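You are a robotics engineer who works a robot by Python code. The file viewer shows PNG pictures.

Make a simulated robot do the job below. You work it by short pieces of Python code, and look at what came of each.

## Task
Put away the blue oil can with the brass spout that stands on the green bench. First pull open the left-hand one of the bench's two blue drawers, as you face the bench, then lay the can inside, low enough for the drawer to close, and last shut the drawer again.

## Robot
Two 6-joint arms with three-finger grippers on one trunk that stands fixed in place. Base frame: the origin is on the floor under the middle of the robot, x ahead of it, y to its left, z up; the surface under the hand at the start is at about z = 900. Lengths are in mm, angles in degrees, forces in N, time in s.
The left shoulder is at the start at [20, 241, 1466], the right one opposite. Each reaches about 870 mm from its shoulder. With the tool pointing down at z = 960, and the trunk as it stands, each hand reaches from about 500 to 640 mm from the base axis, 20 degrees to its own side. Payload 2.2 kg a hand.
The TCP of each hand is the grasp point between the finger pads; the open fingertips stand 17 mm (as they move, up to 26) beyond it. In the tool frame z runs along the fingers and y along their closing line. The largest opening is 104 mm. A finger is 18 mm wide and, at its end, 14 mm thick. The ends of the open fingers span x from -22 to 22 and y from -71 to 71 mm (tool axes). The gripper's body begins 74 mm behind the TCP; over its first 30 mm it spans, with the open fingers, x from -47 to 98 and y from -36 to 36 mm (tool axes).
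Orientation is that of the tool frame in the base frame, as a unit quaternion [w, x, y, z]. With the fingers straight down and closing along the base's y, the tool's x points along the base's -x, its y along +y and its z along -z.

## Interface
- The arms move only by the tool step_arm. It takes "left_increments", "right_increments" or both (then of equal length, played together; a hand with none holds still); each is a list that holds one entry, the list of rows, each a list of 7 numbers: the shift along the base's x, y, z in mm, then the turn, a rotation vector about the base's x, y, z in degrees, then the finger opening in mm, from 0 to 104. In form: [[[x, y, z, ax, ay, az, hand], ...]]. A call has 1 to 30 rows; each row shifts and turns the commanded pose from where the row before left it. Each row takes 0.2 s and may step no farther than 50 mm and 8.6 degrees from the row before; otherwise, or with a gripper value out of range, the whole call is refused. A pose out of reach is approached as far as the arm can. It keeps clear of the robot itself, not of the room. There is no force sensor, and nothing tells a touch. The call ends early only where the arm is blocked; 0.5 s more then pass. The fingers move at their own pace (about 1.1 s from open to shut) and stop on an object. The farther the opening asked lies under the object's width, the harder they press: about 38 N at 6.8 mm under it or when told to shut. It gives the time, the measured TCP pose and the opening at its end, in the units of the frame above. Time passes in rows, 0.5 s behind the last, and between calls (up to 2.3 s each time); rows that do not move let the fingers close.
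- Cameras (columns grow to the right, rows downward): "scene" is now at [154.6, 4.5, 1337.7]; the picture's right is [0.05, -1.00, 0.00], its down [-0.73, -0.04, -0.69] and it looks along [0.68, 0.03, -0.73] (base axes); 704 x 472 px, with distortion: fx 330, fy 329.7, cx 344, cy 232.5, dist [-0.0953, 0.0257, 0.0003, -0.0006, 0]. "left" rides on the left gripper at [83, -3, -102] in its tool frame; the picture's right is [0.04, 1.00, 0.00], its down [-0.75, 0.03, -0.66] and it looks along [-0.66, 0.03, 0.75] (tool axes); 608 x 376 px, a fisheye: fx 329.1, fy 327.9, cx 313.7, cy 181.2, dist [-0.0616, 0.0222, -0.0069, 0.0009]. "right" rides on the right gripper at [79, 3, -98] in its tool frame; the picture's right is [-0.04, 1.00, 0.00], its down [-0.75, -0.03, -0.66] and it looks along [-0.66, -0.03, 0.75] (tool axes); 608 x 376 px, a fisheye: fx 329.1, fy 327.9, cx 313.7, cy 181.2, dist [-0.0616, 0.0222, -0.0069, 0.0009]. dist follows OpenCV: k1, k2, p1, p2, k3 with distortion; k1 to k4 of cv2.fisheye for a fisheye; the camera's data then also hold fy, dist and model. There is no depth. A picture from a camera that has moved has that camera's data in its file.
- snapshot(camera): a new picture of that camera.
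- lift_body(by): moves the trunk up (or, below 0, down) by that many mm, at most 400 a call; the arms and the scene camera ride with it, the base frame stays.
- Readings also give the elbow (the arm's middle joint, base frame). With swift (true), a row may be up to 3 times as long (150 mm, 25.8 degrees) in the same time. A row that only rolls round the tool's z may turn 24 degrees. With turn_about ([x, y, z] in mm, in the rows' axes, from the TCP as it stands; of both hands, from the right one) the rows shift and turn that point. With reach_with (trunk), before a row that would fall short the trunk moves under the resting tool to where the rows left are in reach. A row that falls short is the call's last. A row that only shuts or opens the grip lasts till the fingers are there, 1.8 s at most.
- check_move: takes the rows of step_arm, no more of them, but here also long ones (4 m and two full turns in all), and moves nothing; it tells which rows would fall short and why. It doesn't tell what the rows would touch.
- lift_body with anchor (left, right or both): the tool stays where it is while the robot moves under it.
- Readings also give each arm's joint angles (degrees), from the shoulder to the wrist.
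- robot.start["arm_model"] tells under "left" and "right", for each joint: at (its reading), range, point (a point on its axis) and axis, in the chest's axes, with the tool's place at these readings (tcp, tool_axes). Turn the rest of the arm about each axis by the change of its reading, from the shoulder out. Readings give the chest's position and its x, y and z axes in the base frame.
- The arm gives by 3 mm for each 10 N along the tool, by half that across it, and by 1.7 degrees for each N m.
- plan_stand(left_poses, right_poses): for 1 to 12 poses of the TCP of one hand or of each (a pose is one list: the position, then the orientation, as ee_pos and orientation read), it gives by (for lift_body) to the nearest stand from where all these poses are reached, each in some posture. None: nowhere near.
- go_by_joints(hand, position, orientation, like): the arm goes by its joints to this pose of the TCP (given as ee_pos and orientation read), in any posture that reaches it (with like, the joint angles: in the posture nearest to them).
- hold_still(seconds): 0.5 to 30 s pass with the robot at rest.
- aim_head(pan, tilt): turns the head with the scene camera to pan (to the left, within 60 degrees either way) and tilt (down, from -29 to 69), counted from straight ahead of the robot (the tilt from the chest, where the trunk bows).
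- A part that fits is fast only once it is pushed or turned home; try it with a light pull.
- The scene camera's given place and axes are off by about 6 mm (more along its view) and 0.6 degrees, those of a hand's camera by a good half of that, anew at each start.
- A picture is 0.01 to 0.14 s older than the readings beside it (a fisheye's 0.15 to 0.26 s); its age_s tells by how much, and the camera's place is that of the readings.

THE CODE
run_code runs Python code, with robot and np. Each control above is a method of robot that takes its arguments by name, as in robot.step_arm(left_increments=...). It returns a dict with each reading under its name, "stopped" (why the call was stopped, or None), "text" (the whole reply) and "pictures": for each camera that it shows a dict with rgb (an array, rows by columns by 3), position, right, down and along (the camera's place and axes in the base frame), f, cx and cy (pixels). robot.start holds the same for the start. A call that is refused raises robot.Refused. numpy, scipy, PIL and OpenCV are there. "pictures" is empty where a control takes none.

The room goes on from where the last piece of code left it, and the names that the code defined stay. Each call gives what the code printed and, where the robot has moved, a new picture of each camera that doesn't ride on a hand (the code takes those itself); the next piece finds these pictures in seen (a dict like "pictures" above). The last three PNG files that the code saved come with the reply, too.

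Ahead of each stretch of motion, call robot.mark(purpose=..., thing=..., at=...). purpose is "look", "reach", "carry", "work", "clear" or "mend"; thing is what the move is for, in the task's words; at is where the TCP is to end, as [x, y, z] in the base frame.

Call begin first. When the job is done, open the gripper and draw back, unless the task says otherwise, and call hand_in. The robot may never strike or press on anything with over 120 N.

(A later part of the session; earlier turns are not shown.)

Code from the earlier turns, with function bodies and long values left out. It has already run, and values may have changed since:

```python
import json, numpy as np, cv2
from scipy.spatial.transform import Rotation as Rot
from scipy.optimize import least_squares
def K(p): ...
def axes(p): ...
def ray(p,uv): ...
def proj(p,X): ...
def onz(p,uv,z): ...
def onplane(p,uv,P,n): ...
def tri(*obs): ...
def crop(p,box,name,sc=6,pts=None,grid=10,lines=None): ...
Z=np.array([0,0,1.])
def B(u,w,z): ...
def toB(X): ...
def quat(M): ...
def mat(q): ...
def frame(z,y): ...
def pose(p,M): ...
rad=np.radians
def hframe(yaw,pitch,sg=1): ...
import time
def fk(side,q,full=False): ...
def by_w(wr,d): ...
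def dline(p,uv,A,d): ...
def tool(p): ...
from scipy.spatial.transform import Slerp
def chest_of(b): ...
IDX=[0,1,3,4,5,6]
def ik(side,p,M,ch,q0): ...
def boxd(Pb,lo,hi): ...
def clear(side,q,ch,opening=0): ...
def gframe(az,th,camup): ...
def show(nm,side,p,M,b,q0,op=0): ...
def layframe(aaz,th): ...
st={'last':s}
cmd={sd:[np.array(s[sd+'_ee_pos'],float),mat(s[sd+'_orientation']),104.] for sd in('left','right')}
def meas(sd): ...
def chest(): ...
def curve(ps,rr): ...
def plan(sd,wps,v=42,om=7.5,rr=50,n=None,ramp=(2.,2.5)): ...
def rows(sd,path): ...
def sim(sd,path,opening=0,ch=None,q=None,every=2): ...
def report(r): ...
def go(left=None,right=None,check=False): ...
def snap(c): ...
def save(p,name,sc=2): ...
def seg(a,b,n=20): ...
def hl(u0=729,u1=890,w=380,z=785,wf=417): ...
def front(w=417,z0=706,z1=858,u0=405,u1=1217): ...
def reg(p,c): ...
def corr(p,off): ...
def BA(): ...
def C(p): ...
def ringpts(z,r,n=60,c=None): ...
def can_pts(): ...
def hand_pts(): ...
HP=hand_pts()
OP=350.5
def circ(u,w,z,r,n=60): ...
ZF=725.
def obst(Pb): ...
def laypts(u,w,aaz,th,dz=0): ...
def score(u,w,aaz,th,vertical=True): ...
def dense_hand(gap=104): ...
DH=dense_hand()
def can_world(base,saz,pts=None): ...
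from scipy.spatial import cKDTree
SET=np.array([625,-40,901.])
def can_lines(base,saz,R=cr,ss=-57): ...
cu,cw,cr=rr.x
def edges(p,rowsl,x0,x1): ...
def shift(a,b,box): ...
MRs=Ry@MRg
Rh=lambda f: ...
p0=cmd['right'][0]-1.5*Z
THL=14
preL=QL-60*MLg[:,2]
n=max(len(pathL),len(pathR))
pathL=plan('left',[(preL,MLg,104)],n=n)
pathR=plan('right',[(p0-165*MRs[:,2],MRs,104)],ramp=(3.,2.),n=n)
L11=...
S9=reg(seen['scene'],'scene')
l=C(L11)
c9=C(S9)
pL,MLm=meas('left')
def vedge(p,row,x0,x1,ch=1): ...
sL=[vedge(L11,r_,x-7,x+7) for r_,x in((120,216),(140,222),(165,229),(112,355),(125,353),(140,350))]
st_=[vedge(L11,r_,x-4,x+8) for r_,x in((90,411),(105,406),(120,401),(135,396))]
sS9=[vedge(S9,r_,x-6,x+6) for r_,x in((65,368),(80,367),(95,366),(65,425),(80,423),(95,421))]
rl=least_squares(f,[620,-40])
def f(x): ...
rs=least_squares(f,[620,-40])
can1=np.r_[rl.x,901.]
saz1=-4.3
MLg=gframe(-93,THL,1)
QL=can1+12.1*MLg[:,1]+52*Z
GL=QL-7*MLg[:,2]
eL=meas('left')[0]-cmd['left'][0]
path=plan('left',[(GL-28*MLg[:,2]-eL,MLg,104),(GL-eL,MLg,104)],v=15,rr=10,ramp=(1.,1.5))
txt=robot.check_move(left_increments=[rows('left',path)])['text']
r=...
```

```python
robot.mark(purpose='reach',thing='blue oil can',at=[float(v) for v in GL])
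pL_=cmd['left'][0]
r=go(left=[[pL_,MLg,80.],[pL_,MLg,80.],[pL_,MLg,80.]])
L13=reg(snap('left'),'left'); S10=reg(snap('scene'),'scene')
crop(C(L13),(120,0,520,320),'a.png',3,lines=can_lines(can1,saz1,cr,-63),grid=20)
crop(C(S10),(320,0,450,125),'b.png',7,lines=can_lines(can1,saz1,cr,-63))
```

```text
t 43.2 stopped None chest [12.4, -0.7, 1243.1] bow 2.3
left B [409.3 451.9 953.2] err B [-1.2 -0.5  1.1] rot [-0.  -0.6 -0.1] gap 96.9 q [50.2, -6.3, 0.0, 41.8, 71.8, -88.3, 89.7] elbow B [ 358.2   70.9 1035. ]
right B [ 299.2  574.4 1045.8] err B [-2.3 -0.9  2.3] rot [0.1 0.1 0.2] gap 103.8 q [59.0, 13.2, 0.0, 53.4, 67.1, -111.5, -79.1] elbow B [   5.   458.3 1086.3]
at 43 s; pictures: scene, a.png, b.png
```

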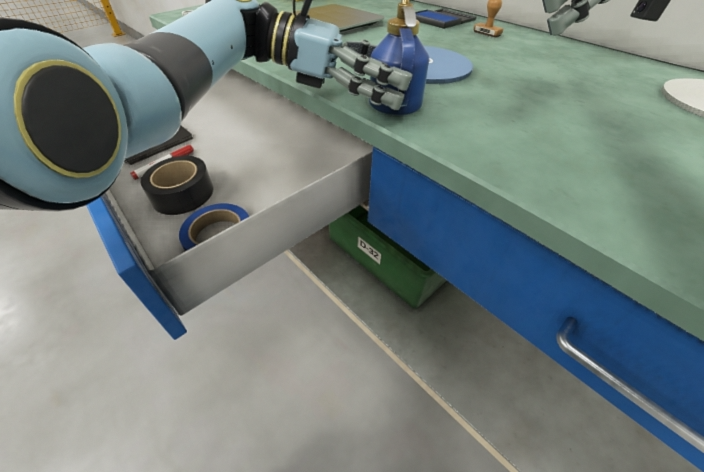

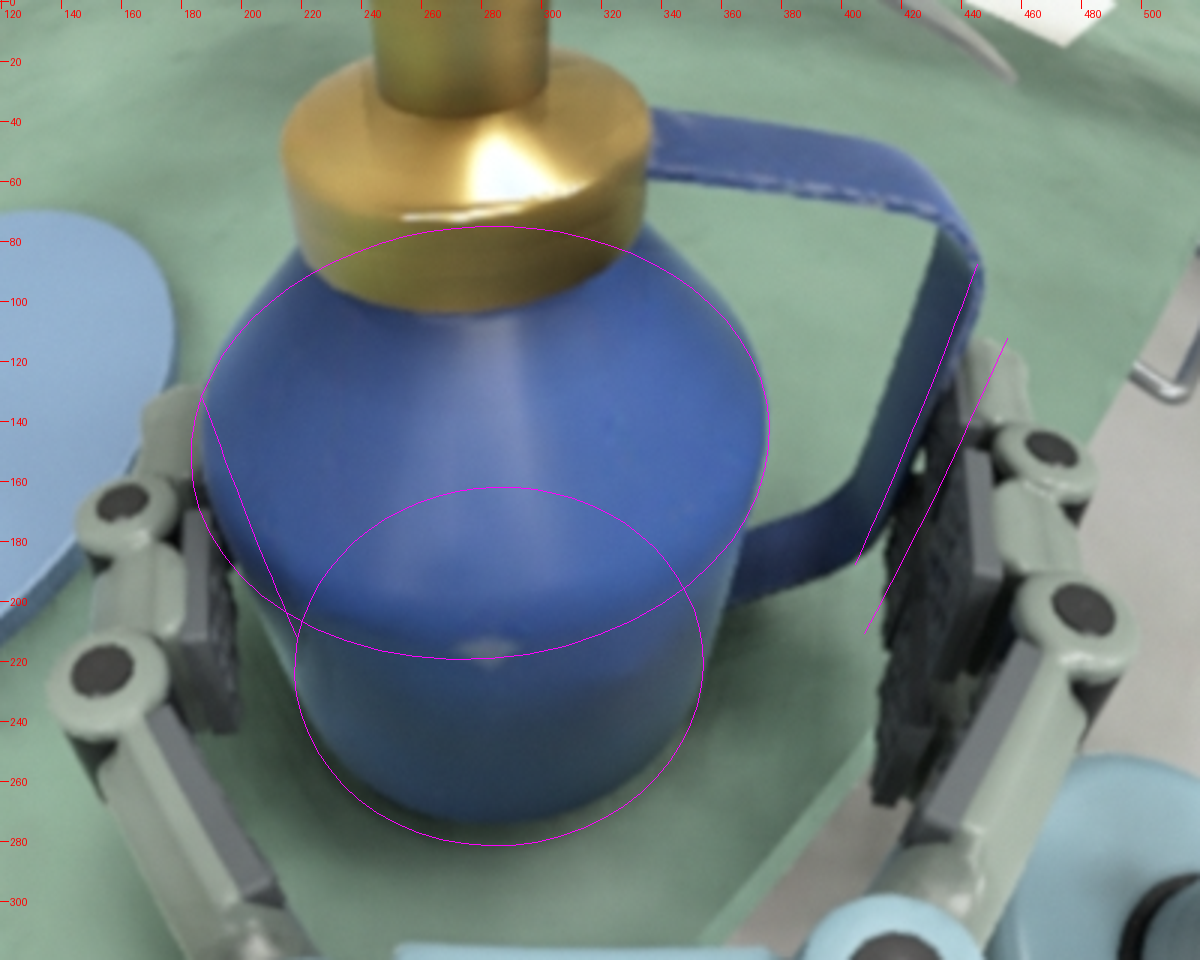

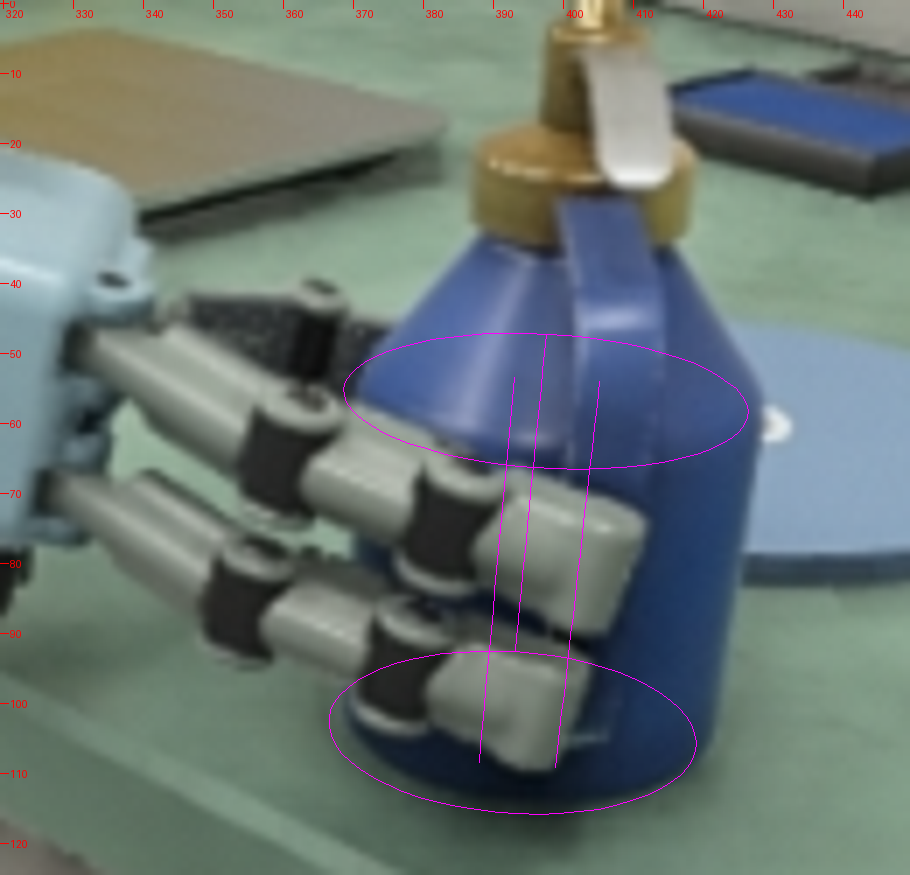

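```python
def can_pts():
    out=[]; an=np.linspace(0,2*np.pi,24,endpoint=False)
    for a,r_ in((0,38.4),(14,38.4),(28,38.4),(42,38.4),(56,38.4),(70,38.4),(84,28),(98,20),(111,20),(130,9)):
        out+= [[a,r_*np.cos(t),r_*np.sin(t)] for t in an]
    for a,s_ in ((17,-40),(27,-60),(35,-63),(50,-63),(65,-63),(80,-63),(92,-62),(102,-52),(118,-61),(130,-35)): out+=[[a,s_,-8],[a,s_,8]]
    sp=np.array([[130,0],[150,12],[170,35],[183,68],[184,100],[181,128]])
    for i in range(5):
        for t in np.linspace(0,1,5): q=sp[i]*(1-t)+sp[i+1]*t; out+=[[q[0]+4,q[1],0],[q[0]-4,q[1],0],[q[0],q[1],4],[q[0],q[1],-4]]
    return np.array(out,float)
CP=can_pts()
pL,MLm=meas('left'); eL=pL-cmd['left'][0]
can2=can1+[0,-4.5,0]; saz2=1.
CT=(can_world(can2,saz2)-pL)@MLm     # can points in the tool frame
aT=MLm.T@Z; sT=MLm.T@np.array([np.cos(rad(saz2)),np.sin(rad(saz2)),0]); baseT=(can2-pL)@MLm
HALL=np.vstack([dense_hand(104),HP[HP[:,2]<=-135]])
def layM(aaz,sup=0,aup=0):
    a=np.array([np.cos(rad(aaz)),np.sin(rad(aaz)),0]); sd=np.cross(Z,a); a2=a*np.cos(rad(aup))+Z*np.sin(rad(aup)); up=np.cross(a2,sd)
    s2=sd*np.cos(rad(sup))+up*np.sin(rad(sup))
    return np.array([a2,s2,np.cross(a2,s2)]).T@np.array([aT,sT,np.cross(aT,sT)])
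def obst(Pb):
    wf=59; d={}
    d['side']=boxd(Pb,np.array([422,wf,720]),np.array([429,wf+537,822]))
    d['front']=boxd(Pb,np.array([407,wf,709]),np.array([1215,wf+26,859]))
    d['bench']=boxd(Pb,np.array([-500,399,865]),np.array([1300,1070,901]))
    for nm,(u,w,r_,z) in {'roll':(668,189,57,773),'blue':(521,190,56,750),'disc':(484.5,630.4,88,910)}.items():
        dr=np.maximum(np.hypot(Pb[:,0]-u,Pb[:,1]-w)-r_,0); d[nm]=np.hypot(dr,np.maximum(Pb[:,2]-z,0))
    return {k:round(float(v.min())) for k,v in d.items()}
def chk(p,M): 
    c=toB(p+CT@M.T); h=toB(p+HALL@M.T); return obst(c),obst(h),c,h
for aaz,u,w in((222,595,320),(222,600,326),(215,600,326),(228,590,318)):
    M=layM(aaz,3); p=B(u,w,0); p[2]=ZF-(CT@M.T)[:,2].min()
    oc,oh,c,h=chk(p,M); q,e=ik('left',p,M,chest(),[45,0,0,45,-10,-70,45])
    print(aaz,u,w,'z %.1f'%p[2],'can',oc,'hand',oh,'can w',c[:,1].min().round(),c[:,1].max().round(),'hand z',h[:,2].min().round(),q[IDX],'e %.1f d %.0f'%(e,clear('left',q,chest())[3]),toB(M[:,2]*100))
```

```text
222 595 320 z 775.9 can {'side': 25, 'front': 182, 'bench': 82, 'roll': 38, 'blue': 22, 'disc': 91} hand {'side': 49, 'front': 160, 'bench': 34, 'roll': 22, 'blue': 32, 'disc': 167} can w 267.0 452.0 hand z 755.0 [ 48.6  -7.9  40.2 -16.7 -78.2  48.8] e 0.0 d 641 [ 24.2  -0.4 -97. ]
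222 600 326 z 775.9 can {'side': 30, 'front': 188, 'bench': 79, 'roll': 41, 'blue': 29, 'disc': 85} hand {'side': 54, 'front': 166, 'bench': 29, 'roll': 25, 'blue': 40, 'disc': 163} can w 273.0 458.0 hand z 755.0 [ 51.5  -7.7  34.8 -16.5 -75.9  49.6] e 0.0 d 648 [ 24.2  -0.4 -97. ]
215 600 326 z 775.9 can {'side': 16, 'front': 180, 'bench': 76, 'roll': 41, 'blue': 24, 'disc': 104} hand {'side': 54, 'front': 164, 'bench': 31, 'roll': 25, 'blue': 44, 'disc': 162} can w 265.0 441.0 hand z 755.0 [ 49.7  -7.4  38.2 -15.1 -76.1  41.7] e 0.0 d 644 [ 24.1   2.6 -97. ]
228 590 318 z 775.9 can {'side': 31, 'front': 180, 'bench': 85, 'roll': 39, 'blue': 26, 'disc': 79} hand {'side': 45, 'front': 159, 'bench': 31, 'roll': 26, 'blue': 24, 'disc': 169} can w 265.0 464.0 hand z 755.0 [ 48.6  -8.4  40.2 -17.9 -79.5  55.1] e 0.0 d 641 [ 24.1  -2.9 -97. ]
at 43 s; pictures: none, as the robot has not moved
```

```python
MLy=layM(223,1.5); pLay=B(596,321,0); pLay[2]=ZF-(CT@MLy.T)[:,2].min()
dR=MLg@MLm.T   # commanded vs measured turn
sl=Slerp([0,1],Rot.from_matrix([MLg,MLy]))
pc=cmd['left'][0]
top=B(596,250,905)
path=plan('left',[(pc+45*Z+B(8,-10,0),sl(.04).as_matrix(),80),(B(545,290,1005),sl(.72).as_matrix(),80),(top-eL,MLy,80)],v=30,om=6.,rr=[30,70],ramp=(2.5,3.))
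print(len(path))
tree=cKDTree(meas('right')[0]+DH@meas('right')[1].T)
for i,(p,M,g) in enumerate(path):
    oc,oh,c,h=chk(p+eL,M); print(i,toB(p+eL),'can',min(oc.values()),min(oc,key=oc.get),'hand',min(oh.values()),min(oh,key=oh.get),'right hand',round(tree.query(p+CT@M.T)[0].min()))
sim('left',path,OP,every=3)
print(robot.check_move(left_increments=[rows('left',path)])['text'])
```

```text
21
0 [410.3 450.7 958.8] can 5 bench hand 31 bench right hand 122
1 [413.3 447.  975.4] can 21 bench hand 48 bench right hand 118
2 [424.2 433.6 995.5] can 39 bench hand 67 bench right hand 126
3 [430.  426.6 998.2] can 38 bench hand 68 bench right hand 134
4 [438.9 415.9 999.5] can 36 bench hand 70 bench right hand 147
5 [ 449.7  402.9 1000.2] can 34 bench hand 76 bench right hand 160
6 [ 460.5  389.8 1000.9] can 33 bench hand 84 bench right hand 160
7 [ 471.4  376.8 1001.6] can 32 bench hand 89 bench right hand 159
8 [ 482.2  363.7 1002.2] can 33 bench hand 90 bench right hand 158
9 [ 493.   350.7 1002.9] can 38 bench hand 90 bench right hand 158
10 [ 503.7  337.8 1003.4] can 46 bench hand 91 bench right hand 159
11 [ 513.6  326.2 1002.7] can 54 bench hand 92 bench right hand 160
12 [ 522.6  316.  1000.7] can 62 bench hand 91 bench right hand 161
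13 [530.8 306.9 997.5] can 68 bench hand 89 bench right hand 164
14 [541.4 295.7 991.1] can 74 bench hand 86 bench right hand 172
15 [556.5 281.  976.4] can 81 bench hand 81 bench right hand 190
16 [568.8 270.6 957.5] can 81 bench hand 74 bench right hand 210
17 [579.7 262.3 936.5] can 46 bench hand 73 bench right hand 233
18 [588.8 255.5 919. ] can 16 bench hand 75 bench right hand 257
19 [594.2 251.4 908.5] can 12 bench hand 75 bench right hand 272
20 [596. 250. 905.] can 14 bench hand 76 bench right hand 278
left 0 [411.5 451.2 957.7] e=0.0 [ 50.1  -6.1  42.8  71.5 -88.9  91. ] bench 53 drawer 83 d=637 g=80
left 3 [431.3 427.1 997.2] e=0.0 [ 51.4  -4.3  52.9  65.6 -97.3  96.9] bench 113 drawer 123 d=618 g=80
left 6 [461.7 390.4 999.8] e=0.0 [  54.3   -2.6   57.    53.4 -107.6   92.3] bench 153 drawer 134 d=609 g=80
left 9 [ 494.2  351.2 1001.8] e=9.0 [  56.4   -1.7   59.9   39.6 -115.    82.8] bench 182 drawer 144 d=602 g=80
left 10 [ 504.9  338.3 1002.4] e=20.9 [  57.7   -1.6   58.4   34.4 -115.    78. ] bench 183 drawer 151 d=606 g=80
left 11 [ 514.8  326.7 1001.6] e=29.7 [  58.6   -1.8   57.4   28.6 -115.    73.1] bench 185 drawer 156 d=608 g=80
left 12 [523.8 316.5 999.6] e=35.8 [  58.9   -2.2   57.4   22.5 -115.    68.5] bench 185 drawer 158 d=608 g=80
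left 13 [532.  307.4 996.4] e=39.3 [  58.4   -2.9   58.7   16.2 -115.    64.1] bench 185 drawer 155 d=605 g=80
left 14 [542.6 296.2 990. ] e=39.7 [  56.5   -3.3   61.9    9.9 -115.    59.4] bench 183 drawer 145 d=597 g=80
left 15 [557.7 281.5 975.3] e=32.9 [  52.9   -3.1   67.1    3.9 -115.    54.2] bench 181 drawer 128 d=584 g=80
left 16 [570.  271.1 956.4] e=19.2 [  49.1   -3.5   72.2   -2.4 -115.    49.1] bench 178 drawer 112 d=569 g=80
left 18 [590.  256.  917.9] e=0.0 [  43.3   -4.5   77.   -12.8 -111.1   41. ] bench 165 drawer 94 d=555 g=80
left 20 [597.2 250.5 903.9] e=0.0 [  41.3   -4.7   77.3  -16.1 -107.5   38.7] bench 155 drawer 90 d=554 g=80
left hand would fall short: row 10, 11, 12, 13, 14, 15, 16 (row 10: joint 5 at its end (1 is at the shoulder); short by 9.0 mm and 3.0 degrees; another posture of the arm reaches the last pose; with reach_with the robot looks for a place from which the rows are in reach)
at 43 s; pictures: scene
```

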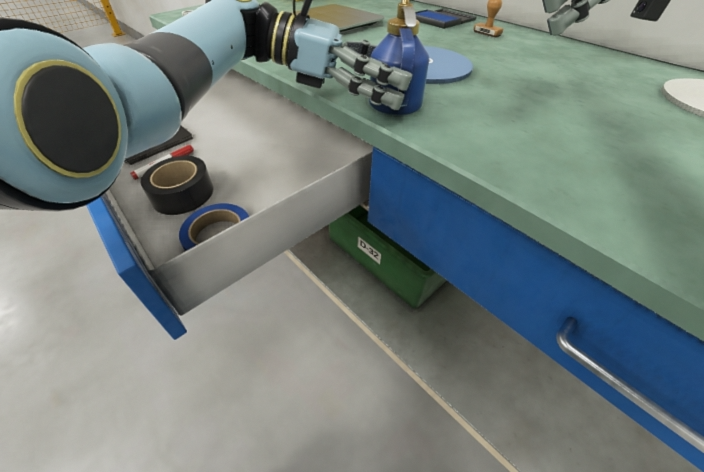

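```python
def evalp(path,verbose=False):
    q=st['last']['left_joint angles']; ch=chest(); m6=0; mc=1e9
    for i,(p,M,g) in enumerate(path):
        oc,oh,c,h=chk(p+eL,M); q,e=ik('left',p,M,ch,q); m6=max(m6,abs(q[5])+e)
        if i>2: mc=min(mc,min(oc.values()),min(oh.values()))
        if verbose: print(i,toB(p+eL),'can',min(oc.values()),min(oc,key=oc.get),'hand',min(oh.values()),min(oh,key=oh.get),q[IDX],'e %.1f'%e)
    return m6,mc
top=B(598,240,872)
for f2,z2,f3,z3 in((.3,980,.7,930),(.25,978,.65,930),(.3,975,.75,915)):
    path=plan('left',[(pc+36*Z+B(6,-8,0),sl(.02).as_matrix(),80),(B(515,325,z2),sl(f2).as_matrix(),80),(B(585,255,z3),sl(f3).as_matrix(),80),(top-eL,MLy,80)],v=30,om=6.,rr=[22,70,60],ramp=(2.5,3.))
    print(f2,z2,f3,z3,len(path),evalp(path))
path=plan('left',[(pc+36*Z+B(6,-8,0),sl(.02).as_matrix(),80),(B(515,325,978),sl(.25).as_matrix(),80),(B(585,255,930),sl(.65).as_matrix(),80),(top-eL,MLy,80)],v=30,om=6.,rr=[22,70,60],ramp=(2.5,3.))
evalp(path,True)
print(robot.check_move(left_increments=[rows('left',path)])['text'])
```

```text
0.3 980 0.7 930 21 (np.float64(125.212980071194), 13)
0.25 978 0.65 930 22 (np.float64(121.41417063640112), 13)
0.3 975 0.75 915 21 (np.float64(121.1567463448732), 12)
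0 [410.3 450.7 958.8] can 5 bench hand 30 bench [ 50.1  -6.1  42.8  71.7 -88.9  91. ] e 0.0
1 [413.3 446.7 975.3] can 21 bench hand 48 bench [ 49.8  -5.8  47.   71.  -90.6  94.2] e 0.0
2 [425.4 431.7 987.8] can 32 bench hand 59 bench [ 49.8  -4.3  51.   69.9 -93.9  96.3] e 0.0
3 [443.6 409.6 986.3] can 27 bench hand 61 bench [ 50.   -2.   52.9  68.2 -97.6  95.6] e 0.0
4 [461.9 387.4 984.4] can 23 bench hand 71 bench [  50.3    0.4   54.4   66.6 -101.1   94.4] e 0.0
5 [480.3 365.3 982.2] can 19 bench hand 69 bench [  50.7    2.7   55.5   64.9 -104.4   92.6] e 0.0
6 [498.8 343.6 978.2] can 19 bench hand 66 bench [  51.1    4.8   56.1   62.7 -107.3   90. ] e 0.0
7 [515.2 325.  972.8] can 30 bench hand 63 bench [  51.7    6.3   56.5   59.1 -110.    86.7] e 0.0
8 [526.8 312.3 967.8] can 42 bench hand 62 bench [  52.2    6.8   57.2   54.3 -112.1   83.2] e 0.0
9 [537.9 300.6 962. ] can 53 bench hand 62 bench [  52.5    7.1   58.1   49.2 -113.8   79.5] e 0.0
10 [548.4 289.9 955.4] can 63 bench hand 63 bench [  52.4    7.1   59.2   43.9 -115.    75.6] e 0.2
11 [558.  280.3 948.3] can 72 bench hand 66 bench [  52.3    7.    59.6   38.3 -115.    71.2] e 4.3
12 [566.4 271.8 941. ] can 79 bench hand 69 bench [  51.8    6.5   60.8   32.5 -115.    67. ] e 6.3
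13 [573.7 264.5 933.4] can 84 bench hand 71 bench [  50.9    5.9   62.7   26.5 -115.    63. ] e 6.4
14 [580.2 258.  925. ] can 89 bench hand 75 bench [  49.5    5.    65.3   20.4 -115.    59.2] e 4.4
15 [585.7 252.5 915.8] can 69 bench hand 79 bench [  47.7    3.9   68.3   14.1 -115.    55.3] e 0.0
16 [589.5 248.6 906.3] can 46 bench hand 81 bench [  45.9    2.5   70.4    7.7 -113.5   51.4] e 0.0
17 [592.1 246.  896.5] can 23 bench hand 80 bench [  43.9    0.8   72.4    1.1 -111.4   47.7] e 0.0
18 [594.5 243.6 886.7] can 13 bench hand 81 bench [  41.8   -1.    74.1   -5.5 -108.8   44.1] e 0.0
19 [596.4 241.6 878.5] can 19 bench hand 83 bench [  39.9   -2.4   75.5  -10.8 -106.1   41.4] e 0.0
20 [597.6 240.4 873.6] can 23 bench hand 84 bench [  38.8   -3.3   76.1  -13.9 -104.3   39.8] e 0.0
21 [598. 240. 872.] can 25 bench hand 84 front [  38.4   -3.6   76.4  -14.9 -103.7   39.3] e 0.0
left hand would fall short: row 12, 13 (row 12: joint 5 at its end (1 is at the shoulder); short by 7.0 mm and 3.0 degrees; another posture of the arm reaches the last pose; with reach_with the robot looks for a place from which the rows are in reach)
at 43 s; pictures: scene
```

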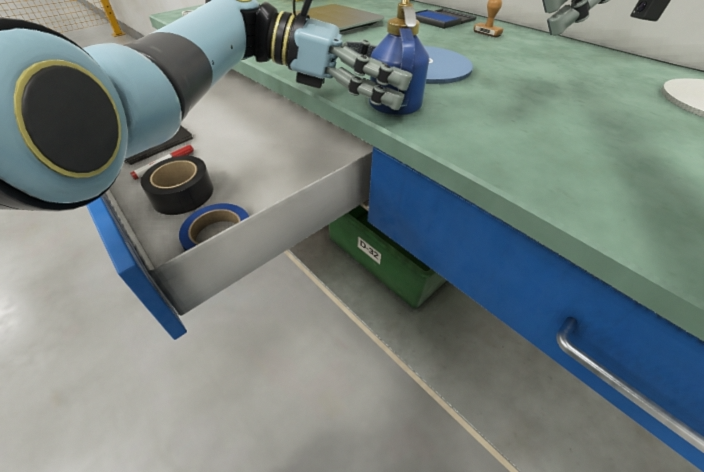

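```python
def Mty(t,y): return Rot.from_euler('z',y,degrees=True).as_matrix()@Rot.from_rotvec(-MLg[:,1]*rad(t)).as_matrix()@MLg
print(Rot.from_matrix(Mty(90,-44)@MLy.T).as_rotvec(degrees=True))
def mk(x):
    u2,w2,z2,t2,y2,u3,w3,z3,t3,y3,u4,w4=x
    return plan('left',[(pc+38*Z+B(6,-8,0),Mty(2,0),80),(B(u2,w2,z2),Mty(t2,y2),80),(B(u3,w3,z3),Mty(t3,y3),80),(B(u4,w4,868)-eL,MLy,80)],v=32,om=6.5,rr=[22,70,50],ramp=(2.5,3.))
t0=time.time()
for x in ([520,345,988,45,-3,620,265,940,85,-30,602,238],[540,335,985,45,-3,640,262,935,86,-32,604,238],[530,345,990,50,0,630,255,935,88,-28,604,238],[550,340,988,50,-5,640,255,930,85,-35,606,238]):
    p_=mk(x); print(x,len(p_),evalp(p_),time.time()-t0)
```

```text
[-1.9 -1.8  0.6]
[520, 345, 988, 45, -3, 620, 265, 940, 85, -30, 602, 238] 21 (np.float64(121.53771207915855), 7) 0.5585556030273438
[540, 335, 985, 45, -3, 640, 262, 935, 86, -32, 604, 238] 21 (np.float64(114.78905909254688), 3) 1.1638758182525635
[530, 345, 990, 50, 0, 630, 255, 935, 88, -28, 604, 238] 22 (np.float64(119.6154409304873), 0) 1.7526838779449463
[550, 340, 988, 50, -5, 640, 255, 930, 85, -35, 606, 238] 21 (np.float64(114.3688776312776), 6) 2.196272373199463
at 43 s; pictures: none, as the robot has not moved
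```

```python
rng=np.random.default_rng(0)
def cost(x):
    p_=mk(x); m6,mc=evalp(p_)
    L=sum(np.linalg.norm(a[0]-b[0]) for a,b in zip(p_[1:],p_[:-1]))
    return max(0,m6-110)*3+max(0,22-mc)+L/60+len(p_)*.2+abs(x[10]-604)*.1+max(0,230-x[11])*.3,m6,mc,L
bx=np.array([550,335,985,35,-5,640,250,925,70,-35,606,234.]); bc=cost(bx)
sg=np.array([15,12,4,8,6,12,8,8,6,5,3,3.]); t0=time.time(); it=0
while time.time()-t0<50:
    x=bx+sg*rng.normal(size=12)*(rng.random(12)<.45); c=cost(x); it+=1
    if c[0]<bc[0]: bx,bc=x,c
print(it,bx,bc)
```

```text
77 [563.3 337.  992.4  24.7  -6.6 642.6 257.9 893.4  74.4 -50.  602.9 238.5] (np.float64(11.003163279771718), np.float64(107.33422005387455), 22, np.float64(389.4103998462637))
at 43 s; pictures: none, as the robot has not moved
```

```python
path=mk(bx); m6,mc=evalp(path,True)
txt=robot.check_move(left_increments=[rows('left',path)])['text']; print(txt)
if 'every row' in txt and mc>=18:
    robot.mark(purpose='carry',thing='blue oil can',at=[float(v) for v in pLay])
    r=go(left=path)
    L14=reg(snap('left'),'left'); S11=reg(snap('scene'),'scene')
    p,M=meas('left')
    print('cap',shift(L13,L14,(230,40,320,110)))
    save(L14,'a.png')
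    crop(C(S11),(100,0,400,220),'b.png',4,pts=p+CT[-140:]@M.T,grid=20)
```

```text
0 [410.3 450.6 959.3] can 5 bench hand 31 bench [ 50.   -6.1  43.2  71.6 -88.9  91.4] e 0.0
1 [413.6 446.5 977.6] can 23 bench hand 51 bench [ 49.4  -5.8  48.2  70.7 -90.6  95.5] e 0.0
2 [431.8 431.9 991.4] can 34 bench hand 64 bench [ 50.6  -4.   50.8  69.2 -94.   98.2] e 0.0
3 [457.4 413.1 991.9] can 32 bench hand 67 bench [ 52.8  -1.3  49.4  67.5 -97.3  97.4] e 0.0
4 [483.1 394.3 992.3] can 29 bench hand 76 bench [  55.2    1.2   47.2   65.4 -100.4   95.8] e 0.0
5 [508.7 375.6 992.6] can 27 bench hand 75 bench [  58.     3.5   44.1   62.8 -103.2   93.5] e 0.0
6 [533.9 356.4 989.8] can 24 bench hand 72 bench [  60.9    5.5   40.1   59.3 -105.3   90. ] e 0.0
7 [556.3 338.4 982.1] can 27 bench hand 64 bench [  63.9    7.1   35.2   54.4 -106.5   85.1] e 0.0
8 [567.2 329.1 976.2] can 33 bench hand 60 bench [  66.4    7.1   31.4   48.6 -107.2   78.4] e 0.0
9 [577.  320.5 969.3] can 39 bench hand 56 bench [  68.2    6.9   28.8   42.8 -107.3   72.2] e 0.0
10 [586.1 312.1 961.4] can 45 bench hand 52 bench [  69.1    6.6   27.7   37.3 -107.2   66.6] e 0.0
11 [594.6 304.  952.6] can 50 bench hand 49 bench [  68.9    6.3   28.4   32.  -107.2   61.6] e 0.0
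12 [602.6 296.1 942.9] can 56 bench hand 47 bench [  67.7    5.8   30.6   26.9 -107.2   57.1] e 0.0
13 [610.5 288.3 933.1] can 62 bench hand 48 bench [  66.     5.4   33.7   21.9 -107.2   52.6] e 0.0
14 [618.1 280.6 923.5] can 68 bench hand 52 bench [  63.8    4.9   37.5   17.  -107.    48.2] e 0.0
15 [623.8 273.8 915. ] can 67 bench hand 58 bench [  61.1    4.2   42.1   12.1 -107.    44. ] e 0.0
16 [627.5 268.1 907.7] can 48 bench hand 60 bench [  58.1    3.3   47.2    7.1 -106.8   39.8] e 0.0
17 [629.8 262.4 900.4] can 29 bench hand 63 bench [  54.8    2.3   52.7    2.1 -106.2   35.8] e 0.0
18 [625.1 249.7 883.7] can 22 bench hand 75 bench [  47.9    1.2   62.4   -3.3 -105.1   37.3] e 0.0
19 [612.9 243.5 874.9] can 24 bench hand 81 bench [  42.6   -1.    70.2   -9.1 -104.2   38.6] e 0.0
20 [605.4 239.8 869.7] can 25 bench hand 80 roll [  39.6   -2.5   74.1  -13.  -103.2   39.2] e 0.0
21 [602.9 238.5 868. ] can 26 bench hand 79 roll [  38.6   -3.    75.3  -14.3 -102.8   39.4] e 0.0
every row is in reach
t 48.0 stopped None chest [12.1, 0.2, 1243.7] bow 2.4
left B [602.1 238.9 868.4] err B [-2.  -0.1  1.5] rot [-0.1  0.6 -0.3] gap 95.8 q [38.7, -3.2, 0.0, 75.6, -14.3, -103.7, 39.0] elbow B [337.6  23.3 987. ]
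right B [ 299.6  574.5 1045.6] err B [-1.8 -0.7  2.1] rot [0.1 0.1 0.2] gap 103.8 q [59.0, 13.2, 0.0, 53.4, 67.1, -111.5, -79.1] elbow B [   5.8  456.9 1087.3]
Traceback (most recent call last):
  File "code55", line 9, in <module>
    print('cap',shift(L13,L14,(230,40,320,110)))
                ~~~~~^^^^^^^^^^^^^^^^^^^^^^^^^^
  File "code44", line 8, in shift
    wm=np.eye(2,3,dtype=np.float32); _,wm=cv2.findTransformECC(A,Bq,wm,cv2.MOTION_TRANSLATION,(3,100,1e-6),None,1); return [round(float(v),2) for v in wm[:,2]]
                                          ~~~~~~~~~~~~~~~~~~~~^^^^^^^^^^^^^^^^^^^^^^^^^^^^^^^^^^^^^^^^^^^^^^^^^^^^
cv2.error: OpenCV(4.12.0) /io/opencv/modules/video/src/ecc.cpp:589: error: (-7:Iterations do not converge) The algorithm stopped before its convergence. The correlation is going to be minimized. Images may be uncorrelated or non-overlapped in function 'findTransformECC'
at 48 s; pictures: scene
```

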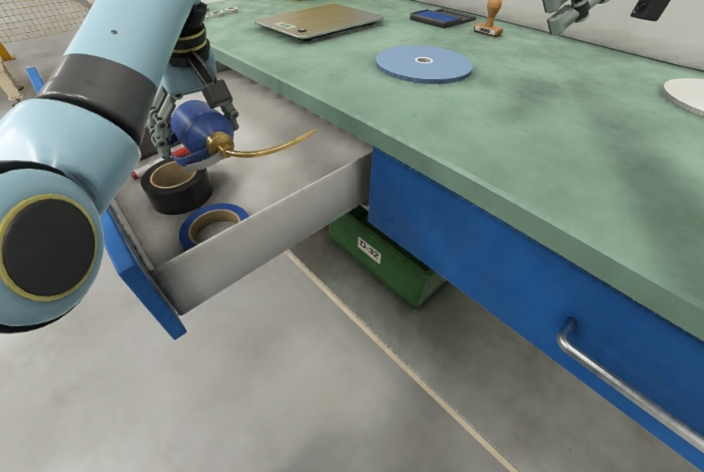

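```python
p,M=meas('left')
def can_lines3(base,a,sd,R=38.4,ss=-63):
    nn=np.cross(a,sd); t=np.linspace(0,2*np.pi,60)
    ring=lambda h,r_:base+h*a+r_*(np.outer(np.cos(t),sd)+np.outer(np.sin(t),nn))
    ln=[ring(0,R),ring(68,R),ring(111,20)]
    for k in(-7.5,7.5): ln.append(seg(base+ss*sd+k*nn+30*a,base+ss*sd+k*nn+90*a))
    sp=np.array([[130,0],[150,12],[170,35],[183,68],[184,100],[181,128]]); ln.append(base+np.outer(sp[:,0],a)+np.outer(sp[:,1],sd))
    return ln
ln=can_lines3(p+M@baseT,M@aT,M@sT)
crop(C(L14),(120,0,520,320),'a.png',3,lines=ln,grid=20)
crop(C(S11),(140,70,340,200),'b.png',6,lines=ln)
```

```text
at 48 s; pictures: a.png, b.png
```

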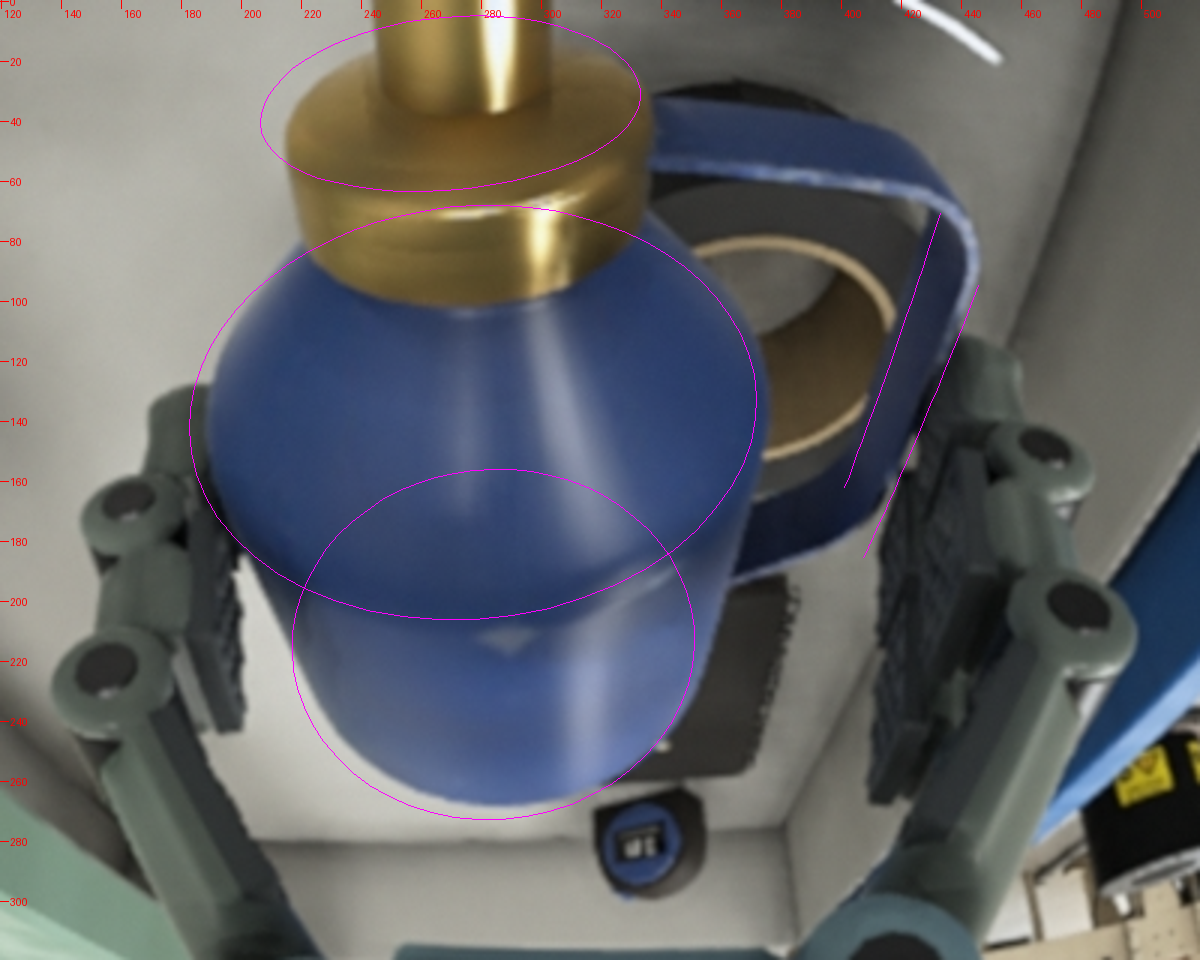

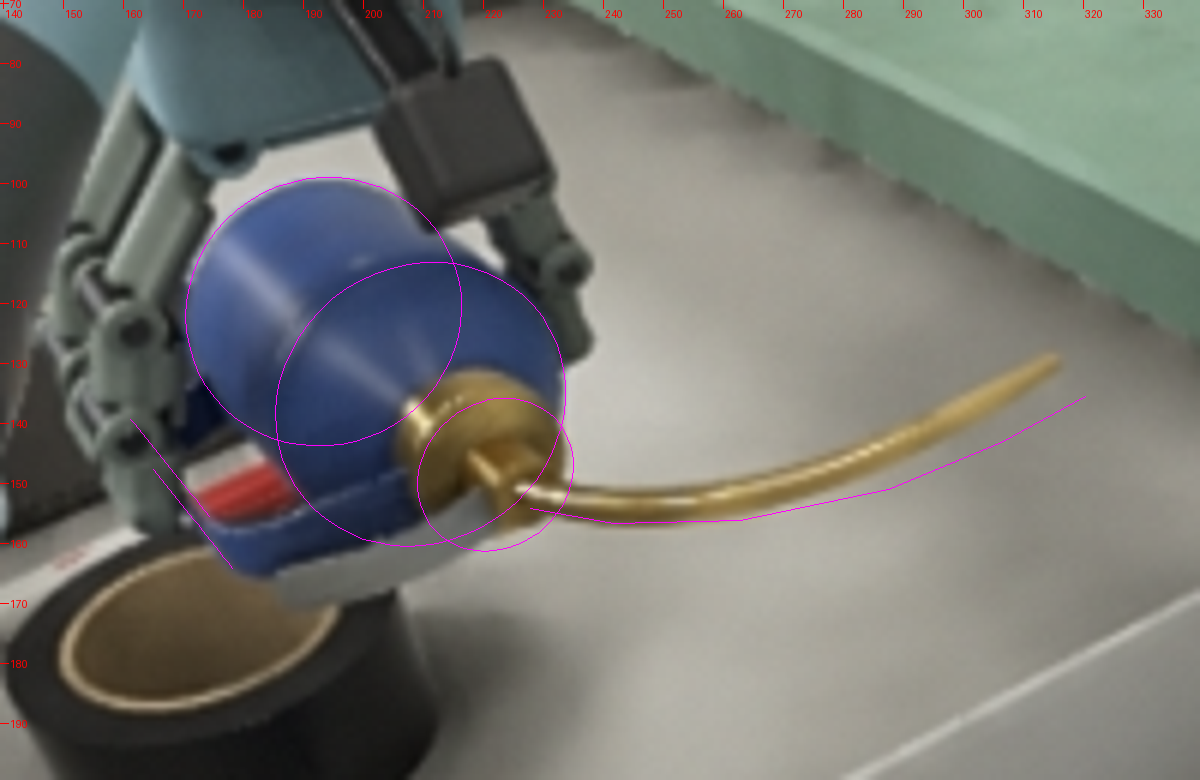

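```python
eL=meas('left')[0]-cmd['left'][0]
up=MLy.T@Z
CT0=CT.copy(); CT=CT0-1.5*up; sp_=CT0[-100:]; CT=np.vstack([CT,sp_+up*np.linspace(3,12,100)[:,None]])
pLay=B(596,321,776.0)
path=plan('left',[(B(601,246,826)-eL,MLy,80),(B(596,319,800)-eL,MLy,80),(pLay-eL,MLy,80)],v=17,rr=[22,18],ramp=(2.,3.))
m6,mc=evalp(path,True)
txt=robot.check_move(left_increments=[rows('left',path)])['text']; print(txt)
if 'every row' in txt and mc>=12:
    robot.mark(purpose='carry',thing='blue oil can',at=[float(v) for v in pLay])
    r=go(left=path)
    L15=reg(snap('left'),'left'); S12=reg(snap('scene'),'scene')
    p,M=meas('left'); ln=can_lines3(p+M@baseT,M@aT,M@sT)
    crop(C(L15),(0,0,608,330),'a.png',2,lines=ln,grid=20)
    crop(C(S12),(140,70,400,260),'b.png',5,lines=ln)
```

```text
0 [602.  239.6 864.4] can 25 bench hand 76 roll [  38.5   -3.2   74.6  -14.4 -102.    39.7] e 0.0
1 [601.7 241.6 852.4] can 24 bench hand 64 roll [  38.2   -3.3   72.9  -14.4 -100.1   40.2] e 0.0
2 [601.2 245.6 836.8] can 13 roll hand 49 roll [ 38.   -3.6  70.3 -14.6 -97.4  41. ] e 0.0
3 [600.4 255.7 824.4] can 7 roll hand 38 roll [ 39.   -4.3  66.3 -15.1 -94.6  42.1] e 0.0
4 [599.3 270.2 817.4] can 12 roll hand 32 roll [ 40.9  -5.4  61.6 -15.9 -92.1  43.4] e 0.0
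5 [598.3 285.5 811.9] can 17 roll hand 28 roll [ 43.2  -6.4  56.4 -16.6 -89.5  44.9] e 0.0
6 [597.3 300.7 806.5] can 23 roll hand 26 roll [ 45.9  -7.2  50.5 -17.2 -86.6  46.6] e 0.0
7 [596.3 314.7 798.8] can 28 side hand 25 roll [ 48.9  -8.   43.5 -17.6 -83.   48.6] e 0.0
8 [596.  320.1 786.8] can 26 blue hand 23 roll [ 50.7  -8.1  37.8 -17.8 -79.4  50. ] e 0.0
9 [596.  320.8 778.7] can 24 blue hand 23 roll [ 51.5  -8.   35.  -17.8 -77.4  50.7] e 0.0
10 [596. 321. 776.] can 24 blue hand 23 roll [ 51.8  -8.   33.9 -17.8 -76.7  50.9] e 0.0
every row is in reach
at 48 s; pictures: scene
```

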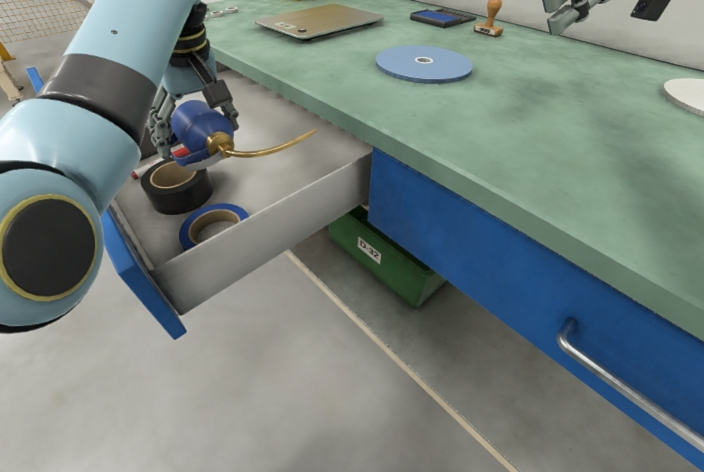

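```python
path=plan('left',[(B(595,252,841)-eL,MLy,80),(B(594,317,813)-eL,MLy,80),(pLay-eL,MLy,80)],v=17,rr=[18,20],ramp=(2.,3.))
m6,mc=evalp(path,True)
txt=robot.check_move(left_increments=[rows('left',path)])['text']; print(txt)
if 'every row' in txt and mc>=14:
    robot.mark(purpose='carry',thing='blue oil can',at=[float(v) for v in pLay])
    r=go(left=path)
    L15=reg(snap('left'),'left'); S12=reg(snap('scene'),'scene')
    p,M=meas('left'); ln=can_lines3(p+M@baseT,M@aT,M@sT)
    crop(C(L15),(0,0,608,330),'a.png',2,lines=ln,grid=20)
    crop(C(S12),(140,70,400,260),'b.png',5,lines=ln)
```

```text
0 [601.2 240.6 864.9] can 24 bench hand 76 roll [  38.6   -3.3   74.6  -14.5 -102.1   39.7] e 0.0
1 [598.5 245.6 854.5] can 20 bench hand 67 roll [  38.4   -3.9   72.9  -15.  -100.3   40.3] e 0.0
2 [595.8 254.9 842.3] can 19 bench hand 56 roll [ 38.8  -4.8  69.8 -15.7 -97.9  41.4] e 0.0
3 [594.8 268.3 834. ] can 22 roll hand 49 roll [ 40.3  -5.8  65.5 -16.4 -95.3  42.6] e 0.0
4 [594.5 282.8 827.7] can 26 side hand 44 roll [ 42.4  -6.7  60.6 -17.  -92.8  44. ] e 0.0
5 [594.3 297.3 821.5] can 26 side hand 36 bench [ 44.8  -7.5  55.1 -17.4 -90.   45.6] e 0.0
6 [594.3 310.5 813.1] can 26 side hand 24 bench [ 47.3  -8.1  48.9 -17.8 -86.6  47.3] e 0.0
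7 [594.7 318.1 799.5] can 26 side hand 27 bench [ 49.4  -8.3  42.6 -17.8 -82.7  48.9] e 0.0
8 [595.4 319.9 786.5] can 26 blue hand 23 roll [ 50.5  -8.1  38.1 -17.8 -79.5  50. ] e 0.0
9 [595.9 320.7 778.6] can 24 blue hand 23 roll [ 51.4  -8.   35.1 -17.8 -77.4  50.7] e 0.0
10 [596. 321. 776.] can 24 blue hand 23 roll [ 51.8  -8.   33.9 -17.8 -76.7  50.9] e 0.0
every row is in reach
t 50.7 stopped None chest [10.9, 0.6, 1246.9] bow 2.3
left B [598.  319.5 777.4] err B [ 0.  -1.6  2.9] rot [ 0.  -0.1 -0.2] gap 95.8 q [51.1, -8.1, 0.0, 34.8, -17.8, -76.9, 50.5] elbow B [ 352.8   81.8 1044.3]
right B [ 299.4  574.3 1045.9] err B [-2.1 -0.9  2.4] rot [0.  0.1 0.1] gap 103.8 q [58.8, 13.2, 0.0, 52.9, 66.9, -111.2, -79.7] elbow B [   1.3  455.7 1089.9]
at 51 s; pictures: scene, a.png, b.png
```

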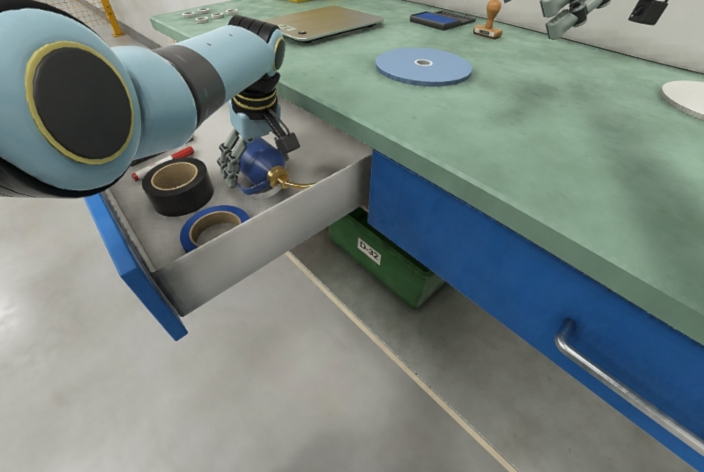

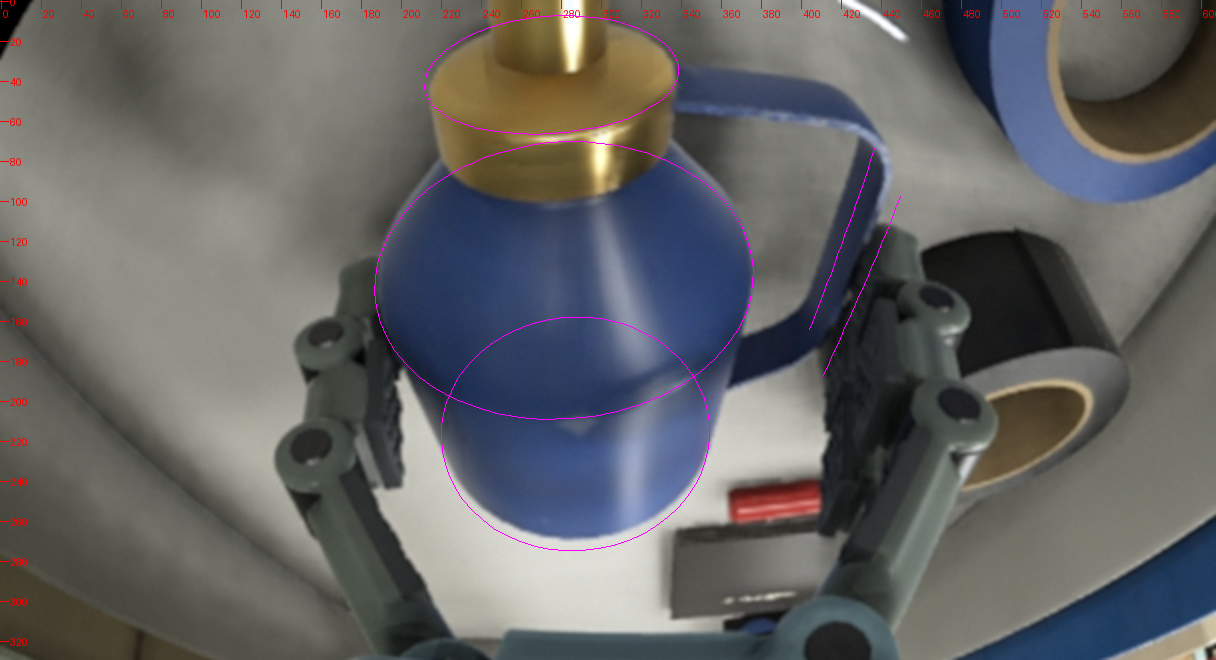

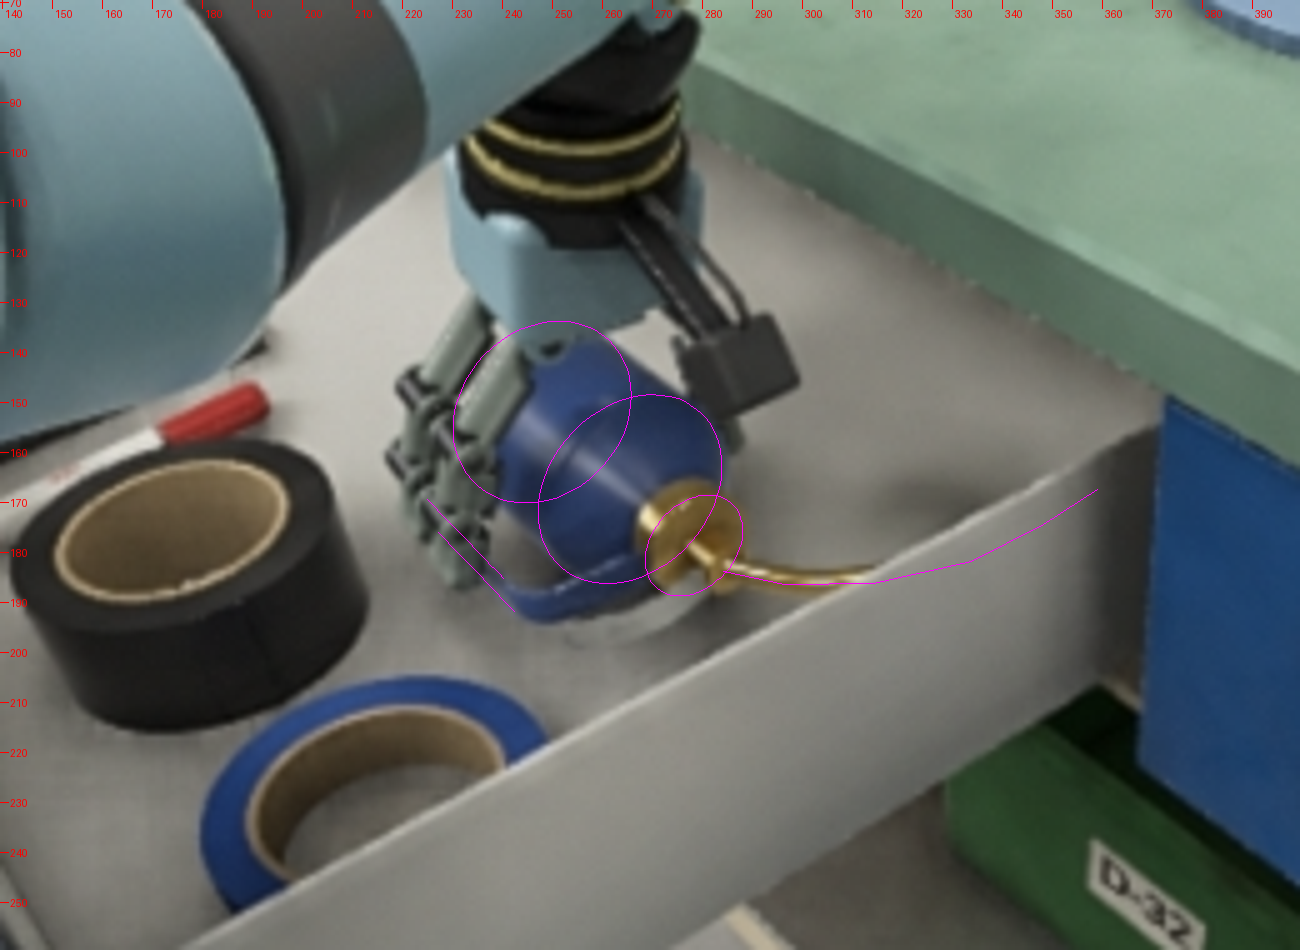

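```python
p0=cmd['left'][0]-2*Z
robot.mark(purpose='carry',thing='blue oil can',at=[float(v) for v in p0])
r=go(left=[[p0,MLy,80.],[p0,MLy,104.],[p0,MLy,104.],[p0,MLy,104.]])
L16=reg(snap('left'),'left'); S13=reg(snap('scene'),'scene')
crop(C(L16),(0,0,608,330),'a.png',2,grid=20)
crop(C(S13),(140,70,400,260),'b.png',5,lines=ln)
```

```text
t 51.7 stopped None chest [10.9, 0.6, 1246.8] bow 2.3
left B [597.2 320.4 774.2] err B [-0.8 -0.7  1.7] rot [ 0.  -0.1 -0.2] gap 104.0 q [51.4, -8.1, 0.0, 33.9, -17.8, -76.3, 50.7] elbow B [ 352.5   81.7 1046.4]
right B [ 300.5  574.6 1046.1] err B [-0.9 -0.7  2.6] rot [0.1 0.1 0.2] gap 103.8 q [58.8, 13.1, 0.0, 53.0, 66.9, -111.2, -79.6] elbow B [   1.3  455.7 1089.9]
at 52 s; pictures: scene, a.png, b.png
```

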